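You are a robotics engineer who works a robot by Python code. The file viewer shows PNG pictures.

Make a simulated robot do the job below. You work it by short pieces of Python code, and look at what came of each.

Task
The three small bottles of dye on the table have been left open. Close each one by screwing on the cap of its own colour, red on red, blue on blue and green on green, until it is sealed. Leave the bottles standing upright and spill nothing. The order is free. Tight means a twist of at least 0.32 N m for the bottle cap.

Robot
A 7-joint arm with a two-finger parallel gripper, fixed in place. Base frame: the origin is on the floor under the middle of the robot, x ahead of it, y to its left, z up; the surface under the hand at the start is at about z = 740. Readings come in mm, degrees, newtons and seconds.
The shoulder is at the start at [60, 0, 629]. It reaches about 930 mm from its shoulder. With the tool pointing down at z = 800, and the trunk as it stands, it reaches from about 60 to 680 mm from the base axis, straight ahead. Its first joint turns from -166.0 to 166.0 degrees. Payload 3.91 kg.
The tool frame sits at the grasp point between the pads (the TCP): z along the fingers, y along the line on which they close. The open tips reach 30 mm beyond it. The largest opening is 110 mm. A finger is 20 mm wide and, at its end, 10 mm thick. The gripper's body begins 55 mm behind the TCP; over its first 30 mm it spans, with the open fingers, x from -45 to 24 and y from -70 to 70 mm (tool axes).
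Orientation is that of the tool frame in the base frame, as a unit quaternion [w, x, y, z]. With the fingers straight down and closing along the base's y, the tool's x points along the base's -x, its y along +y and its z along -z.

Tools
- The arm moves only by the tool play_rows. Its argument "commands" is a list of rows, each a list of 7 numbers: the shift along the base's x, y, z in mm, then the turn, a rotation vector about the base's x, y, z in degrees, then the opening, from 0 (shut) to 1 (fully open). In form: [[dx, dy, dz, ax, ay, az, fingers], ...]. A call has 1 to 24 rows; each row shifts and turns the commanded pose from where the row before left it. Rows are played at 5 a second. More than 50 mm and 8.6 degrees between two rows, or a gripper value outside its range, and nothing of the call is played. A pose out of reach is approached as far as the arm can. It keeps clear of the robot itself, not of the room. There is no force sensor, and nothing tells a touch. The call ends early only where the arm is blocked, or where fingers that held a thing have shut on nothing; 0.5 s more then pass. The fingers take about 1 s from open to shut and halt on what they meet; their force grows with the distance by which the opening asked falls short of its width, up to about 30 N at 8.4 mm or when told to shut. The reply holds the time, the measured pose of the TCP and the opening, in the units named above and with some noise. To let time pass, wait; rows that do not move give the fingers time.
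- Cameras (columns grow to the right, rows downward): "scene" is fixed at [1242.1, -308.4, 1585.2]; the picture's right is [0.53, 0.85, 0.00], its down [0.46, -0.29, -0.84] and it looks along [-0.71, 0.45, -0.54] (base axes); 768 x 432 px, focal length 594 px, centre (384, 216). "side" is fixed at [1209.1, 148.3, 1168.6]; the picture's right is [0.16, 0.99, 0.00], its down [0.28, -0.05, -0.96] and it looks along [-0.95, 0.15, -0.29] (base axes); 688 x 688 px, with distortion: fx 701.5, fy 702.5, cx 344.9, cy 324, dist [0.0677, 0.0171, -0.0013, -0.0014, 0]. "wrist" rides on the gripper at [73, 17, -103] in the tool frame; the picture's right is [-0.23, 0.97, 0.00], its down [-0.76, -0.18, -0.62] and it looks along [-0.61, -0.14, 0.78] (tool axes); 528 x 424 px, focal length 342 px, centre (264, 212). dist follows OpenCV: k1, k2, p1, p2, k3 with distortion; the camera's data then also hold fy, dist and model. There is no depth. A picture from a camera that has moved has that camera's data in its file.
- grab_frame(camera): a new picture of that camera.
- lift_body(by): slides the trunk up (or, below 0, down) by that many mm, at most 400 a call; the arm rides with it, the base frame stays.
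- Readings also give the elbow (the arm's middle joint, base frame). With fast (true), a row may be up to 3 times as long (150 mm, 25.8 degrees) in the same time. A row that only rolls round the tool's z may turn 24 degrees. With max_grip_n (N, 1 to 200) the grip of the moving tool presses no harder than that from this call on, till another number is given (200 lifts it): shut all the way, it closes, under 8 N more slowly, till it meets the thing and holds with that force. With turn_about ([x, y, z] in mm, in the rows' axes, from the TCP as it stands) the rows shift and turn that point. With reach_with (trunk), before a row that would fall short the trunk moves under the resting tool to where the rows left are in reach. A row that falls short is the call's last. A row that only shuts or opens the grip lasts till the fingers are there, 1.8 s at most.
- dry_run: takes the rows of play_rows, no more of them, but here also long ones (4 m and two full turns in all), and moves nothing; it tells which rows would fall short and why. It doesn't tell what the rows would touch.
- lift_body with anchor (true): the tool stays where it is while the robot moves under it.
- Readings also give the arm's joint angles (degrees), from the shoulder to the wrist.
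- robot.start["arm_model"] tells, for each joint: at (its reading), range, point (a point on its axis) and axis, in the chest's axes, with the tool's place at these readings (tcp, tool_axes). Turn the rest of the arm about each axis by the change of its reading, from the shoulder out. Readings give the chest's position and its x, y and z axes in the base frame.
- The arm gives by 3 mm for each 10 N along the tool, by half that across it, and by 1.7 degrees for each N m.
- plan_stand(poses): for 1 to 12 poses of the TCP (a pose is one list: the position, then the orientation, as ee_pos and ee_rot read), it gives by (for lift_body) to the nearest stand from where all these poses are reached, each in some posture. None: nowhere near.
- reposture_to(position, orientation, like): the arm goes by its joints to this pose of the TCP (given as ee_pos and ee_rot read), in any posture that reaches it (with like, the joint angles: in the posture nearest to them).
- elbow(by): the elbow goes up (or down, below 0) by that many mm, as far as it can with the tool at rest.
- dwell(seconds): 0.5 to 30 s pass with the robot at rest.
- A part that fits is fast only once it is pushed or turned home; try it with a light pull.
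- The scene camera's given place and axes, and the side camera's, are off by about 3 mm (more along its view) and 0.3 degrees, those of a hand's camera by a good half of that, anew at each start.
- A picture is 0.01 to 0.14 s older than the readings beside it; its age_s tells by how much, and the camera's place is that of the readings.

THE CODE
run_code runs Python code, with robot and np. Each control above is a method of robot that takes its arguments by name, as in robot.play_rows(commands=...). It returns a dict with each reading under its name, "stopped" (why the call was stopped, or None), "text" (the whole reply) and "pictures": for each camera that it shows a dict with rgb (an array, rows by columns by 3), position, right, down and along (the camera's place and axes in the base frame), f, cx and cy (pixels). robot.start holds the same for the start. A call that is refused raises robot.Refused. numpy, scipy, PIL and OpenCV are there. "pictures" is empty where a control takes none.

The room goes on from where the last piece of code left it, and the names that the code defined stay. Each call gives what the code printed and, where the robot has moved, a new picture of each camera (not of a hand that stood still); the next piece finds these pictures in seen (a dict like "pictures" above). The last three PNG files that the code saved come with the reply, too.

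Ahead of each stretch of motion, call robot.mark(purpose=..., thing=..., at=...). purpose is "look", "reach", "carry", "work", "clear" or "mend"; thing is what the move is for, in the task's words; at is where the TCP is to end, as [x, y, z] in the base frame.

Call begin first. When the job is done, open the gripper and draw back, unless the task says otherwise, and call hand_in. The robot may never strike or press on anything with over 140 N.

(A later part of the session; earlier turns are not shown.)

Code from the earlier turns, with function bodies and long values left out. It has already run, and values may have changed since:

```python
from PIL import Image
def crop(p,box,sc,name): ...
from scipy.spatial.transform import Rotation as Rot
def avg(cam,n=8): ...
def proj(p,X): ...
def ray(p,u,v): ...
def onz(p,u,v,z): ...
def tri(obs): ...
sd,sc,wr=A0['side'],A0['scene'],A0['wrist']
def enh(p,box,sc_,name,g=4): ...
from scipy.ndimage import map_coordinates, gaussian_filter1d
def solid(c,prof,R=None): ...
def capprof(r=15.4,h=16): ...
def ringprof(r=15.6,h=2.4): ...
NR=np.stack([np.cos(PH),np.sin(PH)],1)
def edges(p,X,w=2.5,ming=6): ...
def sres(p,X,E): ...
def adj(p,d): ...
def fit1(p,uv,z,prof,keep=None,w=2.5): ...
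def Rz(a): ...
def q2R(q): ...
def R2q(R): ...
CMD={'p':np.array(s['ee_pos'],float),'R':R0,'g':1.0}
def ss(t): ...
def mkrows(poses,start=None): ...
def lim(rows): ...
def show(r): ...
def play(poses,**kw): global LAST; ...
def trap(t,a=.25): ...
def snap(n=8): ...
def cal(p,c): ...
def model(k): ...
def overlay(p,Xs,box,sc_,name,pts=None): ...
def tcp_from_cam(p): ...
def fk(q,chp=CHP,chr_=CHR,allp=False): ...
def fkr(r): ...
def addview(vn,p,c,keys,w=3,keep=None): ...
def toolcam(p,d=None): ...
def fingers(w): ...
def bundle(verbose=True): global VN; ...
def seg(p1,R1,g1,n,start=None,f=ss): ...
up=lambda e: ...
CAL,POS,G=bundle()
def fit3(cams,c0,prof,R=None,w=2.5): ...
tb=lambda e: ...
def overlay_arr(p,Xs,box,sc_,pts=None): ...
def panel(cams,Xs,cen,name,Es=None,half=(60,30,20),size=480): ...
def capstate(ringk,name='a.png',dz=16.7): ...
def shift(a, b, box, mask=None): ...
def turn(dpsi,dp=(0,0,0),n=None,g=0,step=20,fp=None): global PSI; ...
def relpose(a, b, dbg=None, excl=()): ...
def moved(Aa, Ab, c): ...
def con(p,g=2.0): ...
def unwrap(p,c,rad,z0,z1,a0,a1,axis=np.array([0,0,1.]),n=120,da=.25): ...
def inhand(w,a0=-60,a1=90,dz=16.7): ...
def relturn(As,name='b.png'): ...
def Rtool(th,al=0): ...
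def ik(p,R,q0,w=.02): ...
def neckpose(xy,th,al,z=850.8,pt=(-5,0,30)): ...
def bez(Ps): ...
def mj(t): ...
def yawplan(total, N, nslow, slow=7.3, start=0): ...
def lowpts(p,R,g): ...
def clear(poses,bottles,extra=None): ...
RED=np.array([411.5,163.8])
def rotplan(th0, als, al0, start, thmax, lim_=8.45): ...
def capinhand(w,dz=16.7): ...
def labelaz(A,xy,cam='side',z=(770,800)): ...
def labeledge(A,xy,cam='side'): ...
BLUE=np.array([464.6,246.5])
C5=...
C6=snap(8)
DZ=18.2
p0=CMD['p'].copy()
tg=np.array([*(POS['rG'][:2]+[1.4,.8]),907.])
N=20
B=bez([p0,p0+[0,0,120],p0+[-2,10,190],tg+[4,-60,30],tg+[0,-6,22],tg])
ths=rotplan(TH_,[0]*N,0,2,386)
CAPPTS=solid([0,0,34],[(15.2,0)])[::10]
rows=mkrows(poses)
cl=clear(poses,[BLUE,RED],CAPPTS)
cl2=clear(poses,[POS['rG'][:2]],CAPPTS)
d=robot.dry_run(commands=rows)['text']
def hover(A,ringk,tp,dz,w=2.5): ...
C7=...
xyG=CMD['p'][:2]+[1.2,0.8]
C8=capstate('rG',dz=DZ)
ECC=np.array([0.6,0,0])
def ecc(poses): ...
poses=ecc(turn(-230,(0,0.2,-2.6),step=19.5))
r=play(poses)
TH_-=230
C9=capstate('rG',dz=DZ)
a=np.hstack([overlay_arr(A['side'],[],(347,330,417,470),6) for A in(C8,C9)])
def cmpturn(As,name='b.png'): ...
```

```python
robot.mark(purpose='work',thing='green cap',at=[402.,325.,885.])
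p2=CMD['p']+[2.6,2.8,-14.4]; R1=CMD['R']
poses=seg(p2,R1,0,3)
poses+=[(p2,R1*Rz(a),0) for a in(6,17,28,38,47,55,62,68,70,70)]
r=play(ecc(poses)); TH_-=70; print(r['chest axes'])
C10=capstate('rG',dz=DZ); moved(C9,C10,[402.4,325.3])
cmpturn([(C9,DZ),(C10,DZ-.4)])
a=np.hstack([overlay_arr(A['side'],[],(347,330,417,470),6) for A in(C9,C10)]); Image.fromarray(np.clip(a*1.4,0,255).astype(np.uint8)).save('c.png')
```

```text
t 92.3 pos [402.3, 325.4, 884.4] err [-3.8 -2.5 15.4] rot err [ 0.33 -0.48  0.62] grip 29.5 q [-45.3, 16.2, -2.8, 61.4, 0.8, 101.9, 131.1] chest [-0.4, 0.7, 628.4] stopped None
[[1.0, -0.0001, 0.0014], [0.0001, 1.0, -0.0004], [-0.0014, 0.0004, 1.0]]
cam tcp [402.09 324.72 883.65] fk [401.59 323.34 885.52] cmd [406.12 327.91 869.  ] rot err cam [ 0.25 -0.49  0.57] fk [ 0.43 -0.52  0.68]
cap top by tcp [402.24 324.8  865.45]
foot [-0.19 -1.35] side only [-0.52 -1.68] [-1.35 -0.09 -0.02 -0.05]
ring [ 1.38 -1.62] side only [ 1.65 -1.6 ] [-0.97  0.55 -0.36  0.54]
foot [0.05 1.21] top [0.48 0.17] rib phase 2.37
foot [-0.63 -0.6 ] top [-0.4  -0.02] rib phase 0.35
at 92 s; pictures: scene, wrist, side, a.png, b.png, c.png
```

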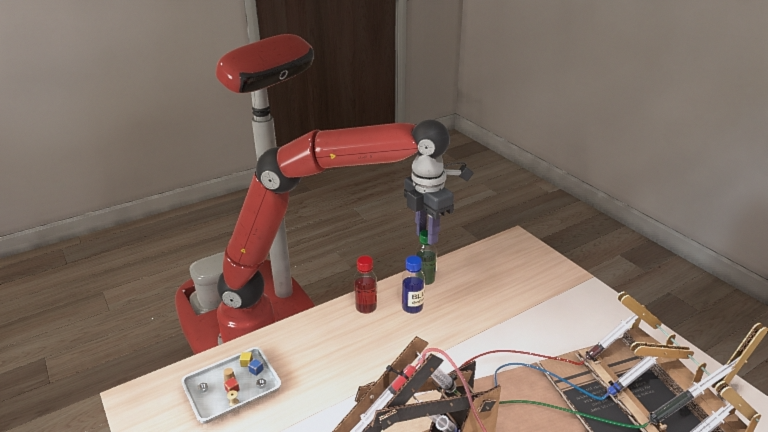

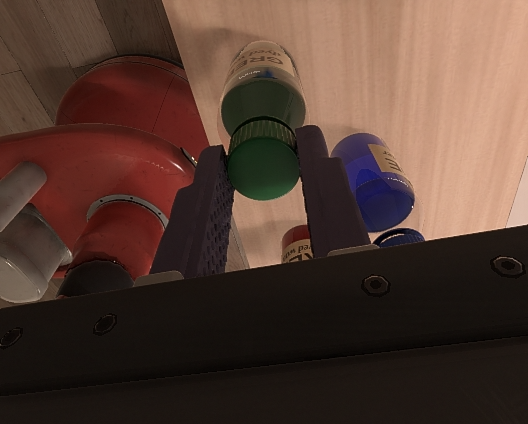

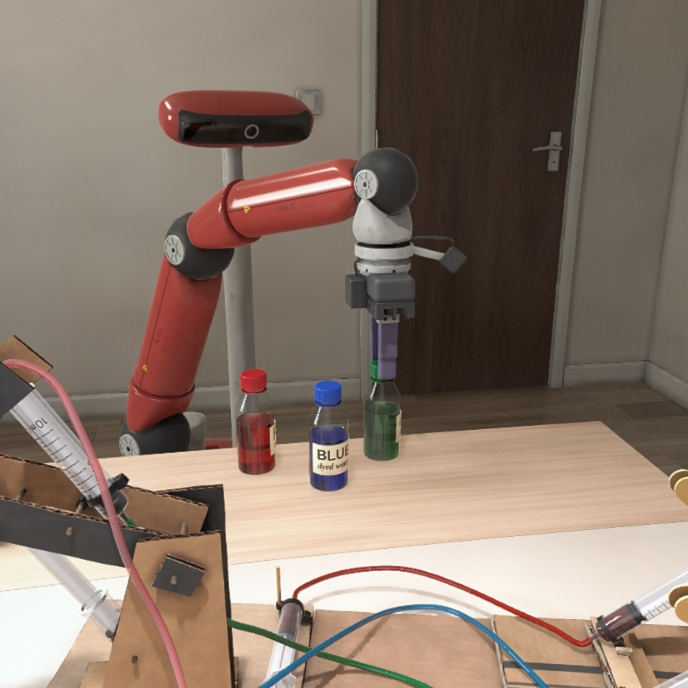

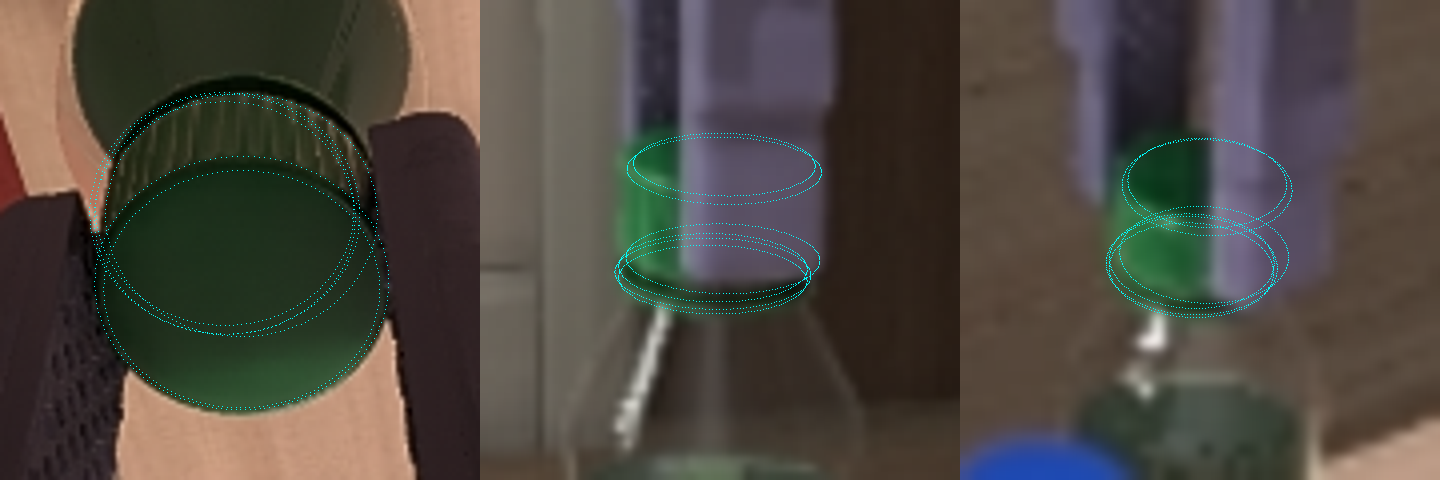

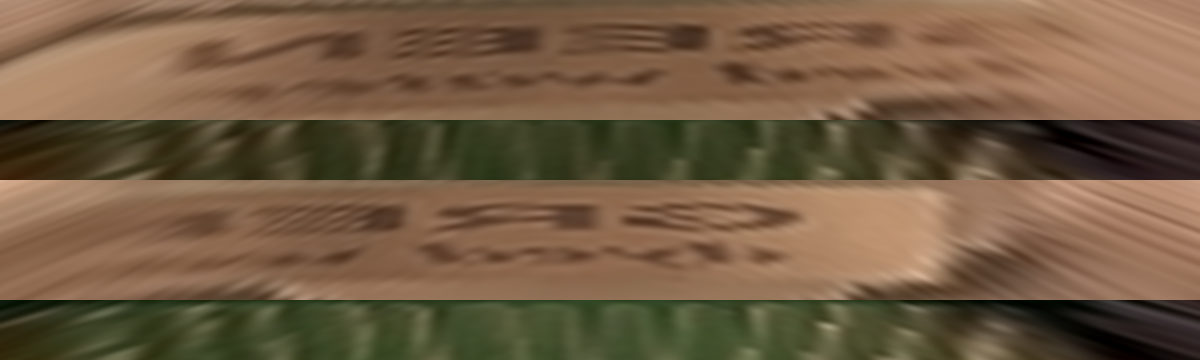

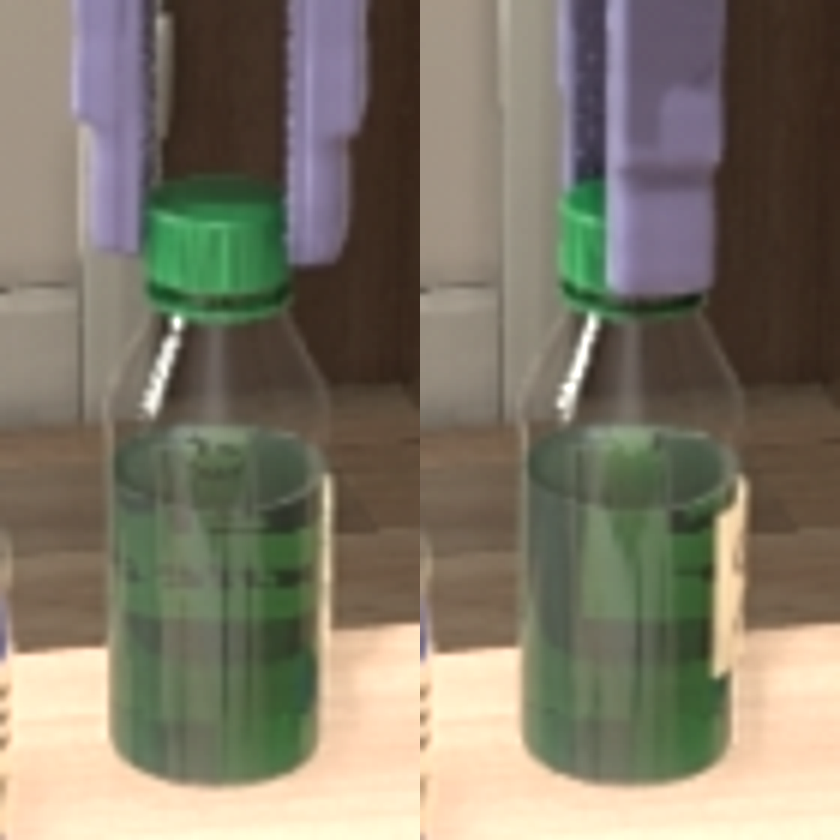

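```python
p1=np.array([403.3,325.2,884.2])
robot.mark(purpose='clear',thing='green cap',at=p1.tolist())
poses=seg(p1,CMD['R'],0,3)+[(p1,CMD['R'],0.55)]
r=play(poses); print(r['chest axes'])
C11=capstate('rG',dz=17)
d=relpose(C10['wrist'],C11['wrist'],excl=[np.array([*BLUE,867]),np.array([*RED,867])]); print('twist N m',-d[2]/1.7)
cmpturn([(C10,17),(C11,17)])
crop(C11['side'],(225,345,425,500),5,'c.png')
```

```text
t 93.8 pos [401.3, 324.0, 883.2] err [-2.  -1.2 -1. ] rot err [-0.08  0.08 -0.19] grip 60.4 q [-45.3, 15.8, -2.9, 61.7, 0.8, 102.5, 131.9] chest [0.6, 2.3, 628.6] stopped None
[[1.0, 0.0, -0.0013], [0.0, 1.0, -0.0028], [0.0013, 0.0028, 1.0]]
cam tcp [400.27 324.19 883.81] fk [400.52 322.04 885.41] cmd [403.3 325.2 884.2] rot err cam [-0.15  0.07 -0.14] fk [-0.05 -0.   -0.21]
cap top by tcp [400.25 324.15 866.81]
image motion: shift [-0.37 -1.54 -0.33] rot [-0.407  0.475 -0.947] n 12243 3458 res 0.0014 of 0.0084
twist N m 0.5568488722923504
foot [-1.31 -0.88] top [0.22 0.08] rib phase 0.7
foot [0.39 1.19] top [1.01 0.35] rib phase 0.02
at 94 s; pictures: scene, wrist, side, a.png, b.png, c.png
```

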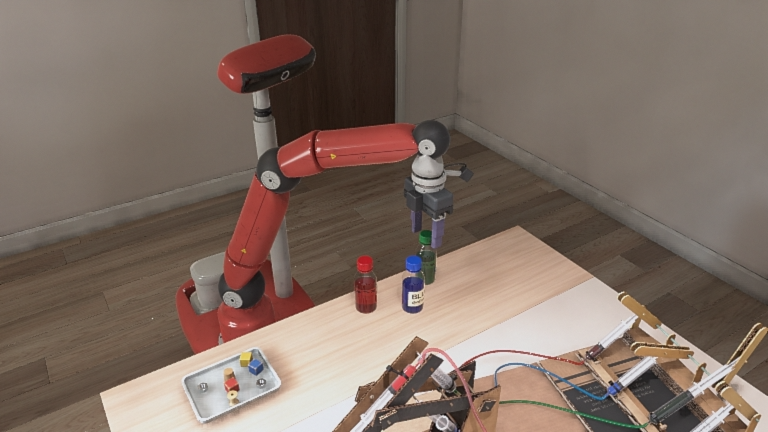

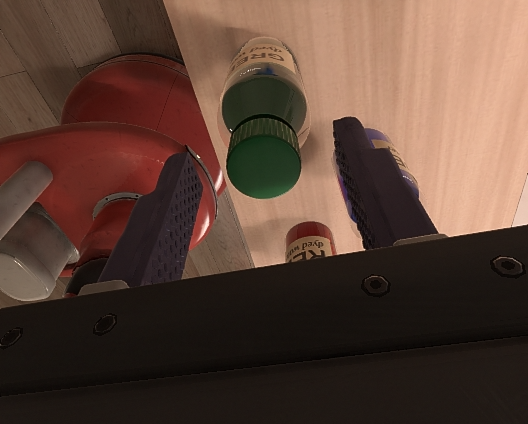

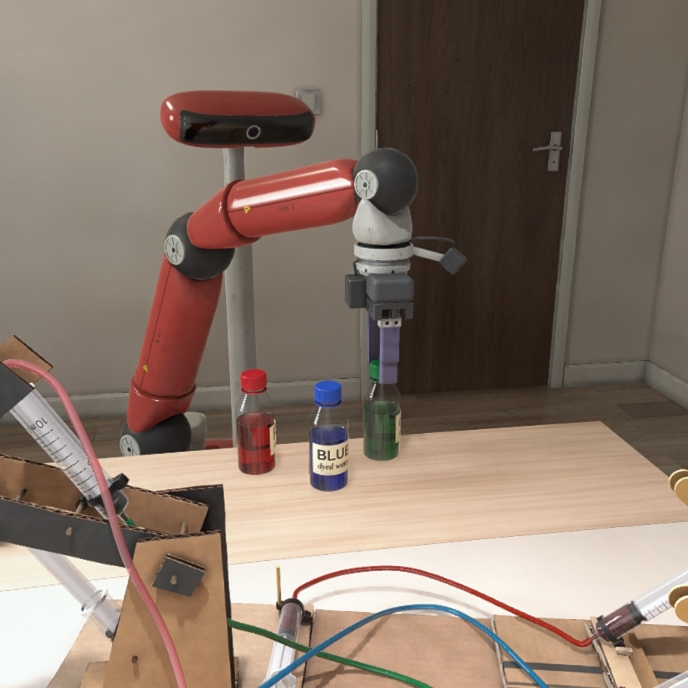

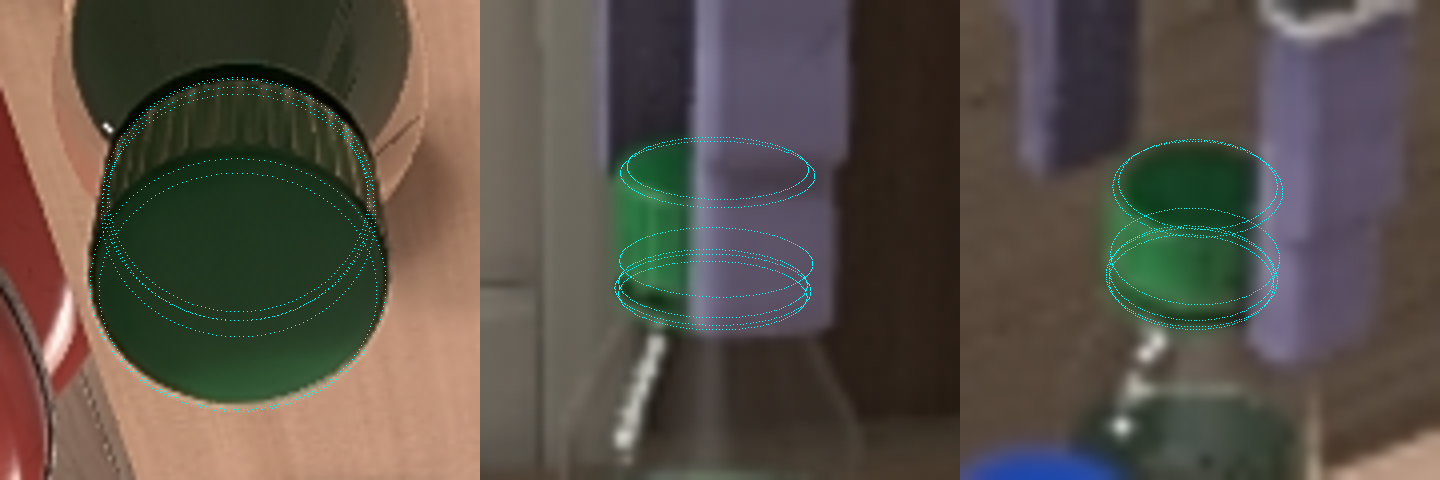

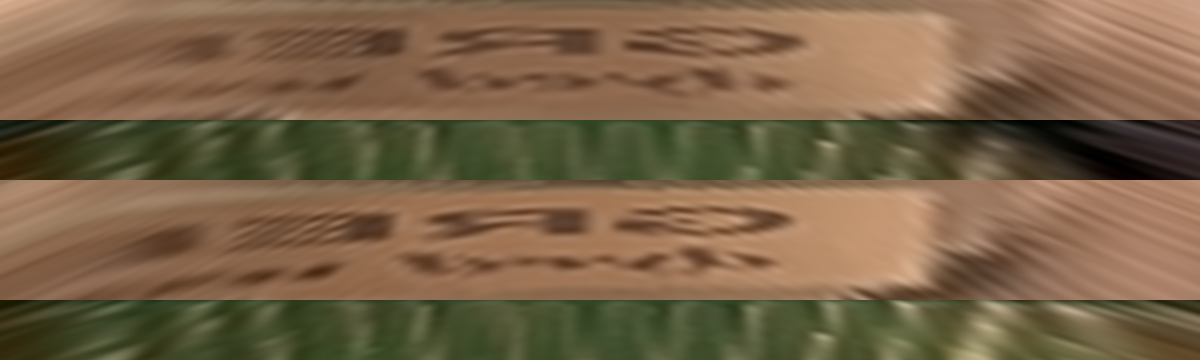

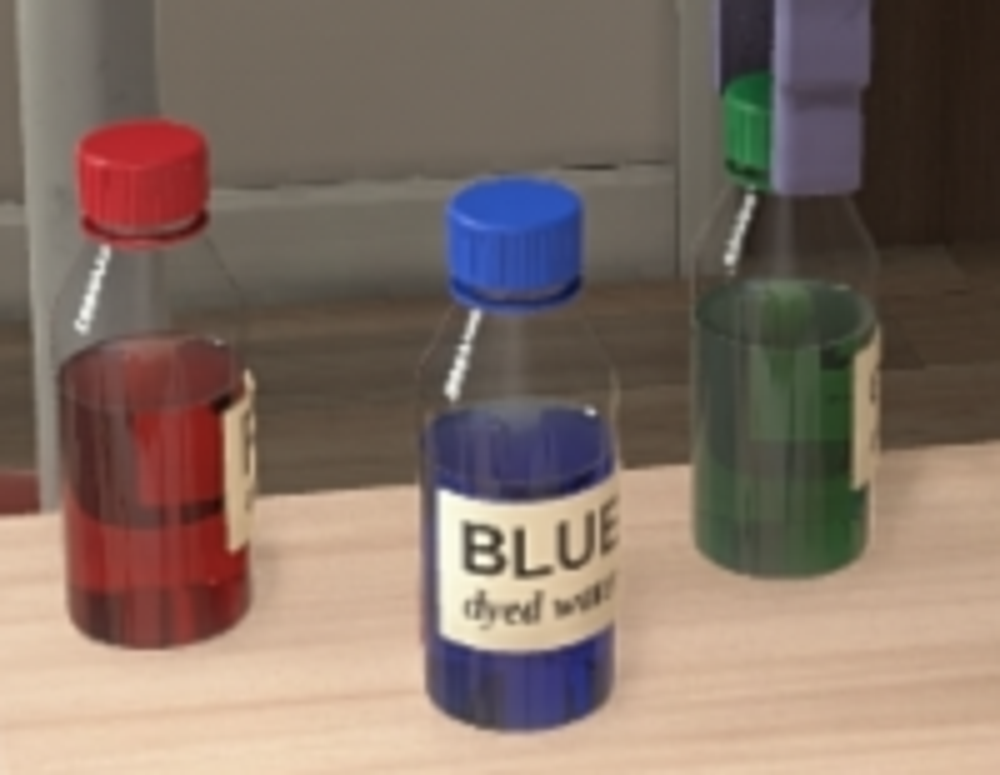

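```python
p0=CMD['p'].copy(); tg=np.array([335.,258,962]); N=8
B=bez([p0,p0+[0,0,45],p0+[-25,-25,62],tg])
poses=[(B(ss(i/N)),CMD['R'],.55+.45*ss((i-2)/5)) for i in range(1,N+1)]
cl=clear(poses,[BLUE,RED,np.array([401.5,324.5])]); rows=mkrows(poses); print(lim(rows),cl)
d=robot.dry_run(commands=rows)['text']; print(d)
if d.startswith('every') and min(cl)>=10:
    robot.mark(purpose='clear',thing='green cap',at=tg.tolist())
    r=play(poses)
    F=snap(8); cs,cc=cal(F['side'],'side'),cal(F['scene'],'scene')
    for n,xy in(('red',RED),('blue',BLUE),('green',[401.5,324.3])):
        c,Es,rr=fit3([(cs,lambda e:NR[e[0]][1]<.1),(cc,lambda e:NR[e[0]][1]<.1)],[*xy,867],capprof(G[3],G[4]),w=2); print(n,c.round(1))
    crop(F['side'],(225,345,425,500),5,'a.png')
    df=np.abs(F['scene']['rgbf']*sc['rgbf'].mean()/F['scene']['rgbf'].mean()-sc['rgbf']).mean(2)
    Image.fromarray(np.clip(df*5,0,255).astype(np.uint8)).save('b.png')
```

```text
(np.float64(24.7), np.float64(0.0), 8) [13, 16, 28, 42, 54, 65, 73, 76]
every row is in reach
t 95.9 pos [333.6, 256.2, 961.9] err [-1.4 -1.8 -0.1] rot err [-0.16 -0.   -0.19] grip 109.7 q [-45.3, 4.7, -2.7, 62.5, 0.2, 112.8, 131.8] chest [0.3, 1.9, 628.6] stopped None
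red [411.7 163.5 867. ]
blue [462.6 246.8 866.5]
green [404.4 323.3 868.3]
at 96 s; pictures: scene, wrist, side, a.png, b.png
```

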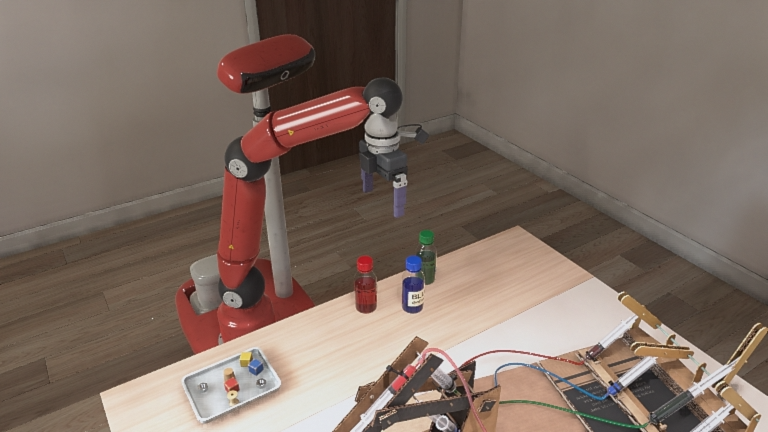

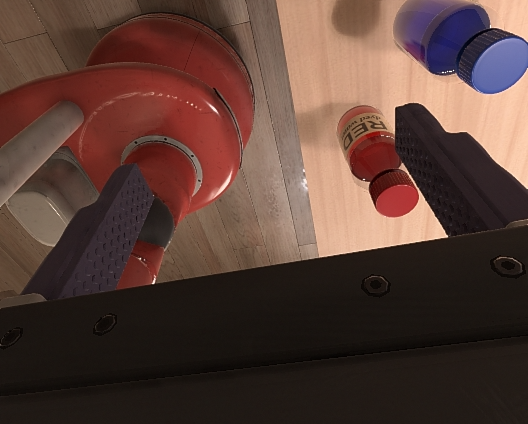

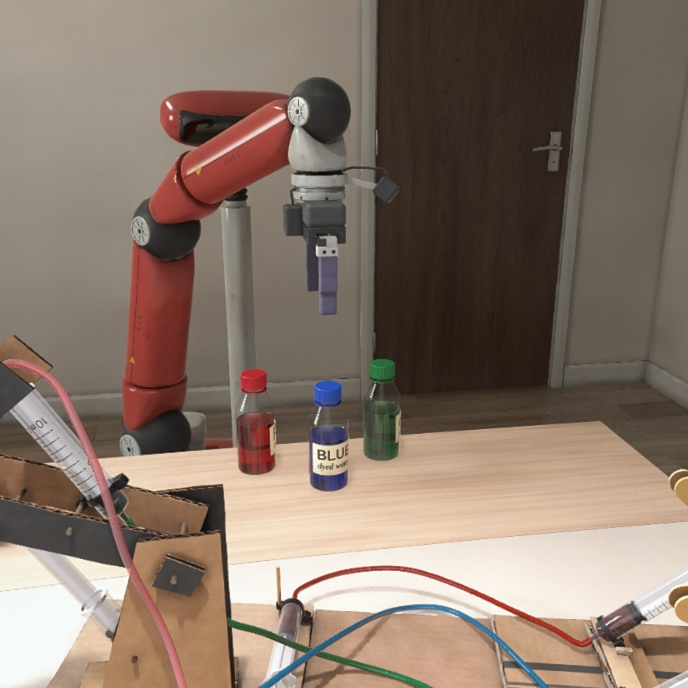

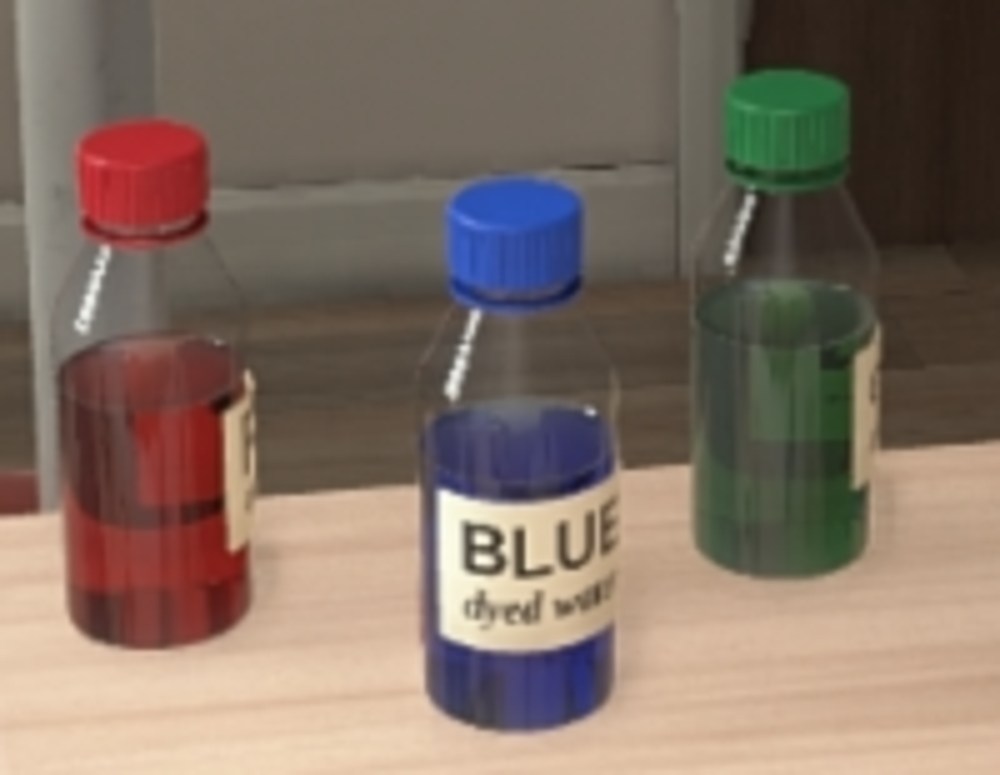

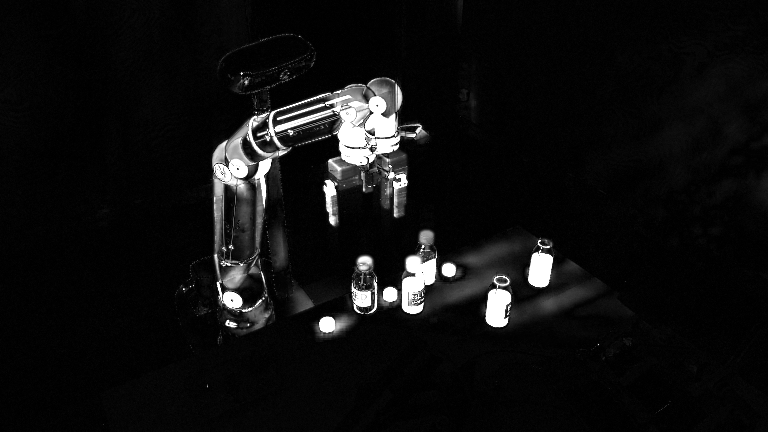

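Request:
hand_in()

```text
Handed in.
```

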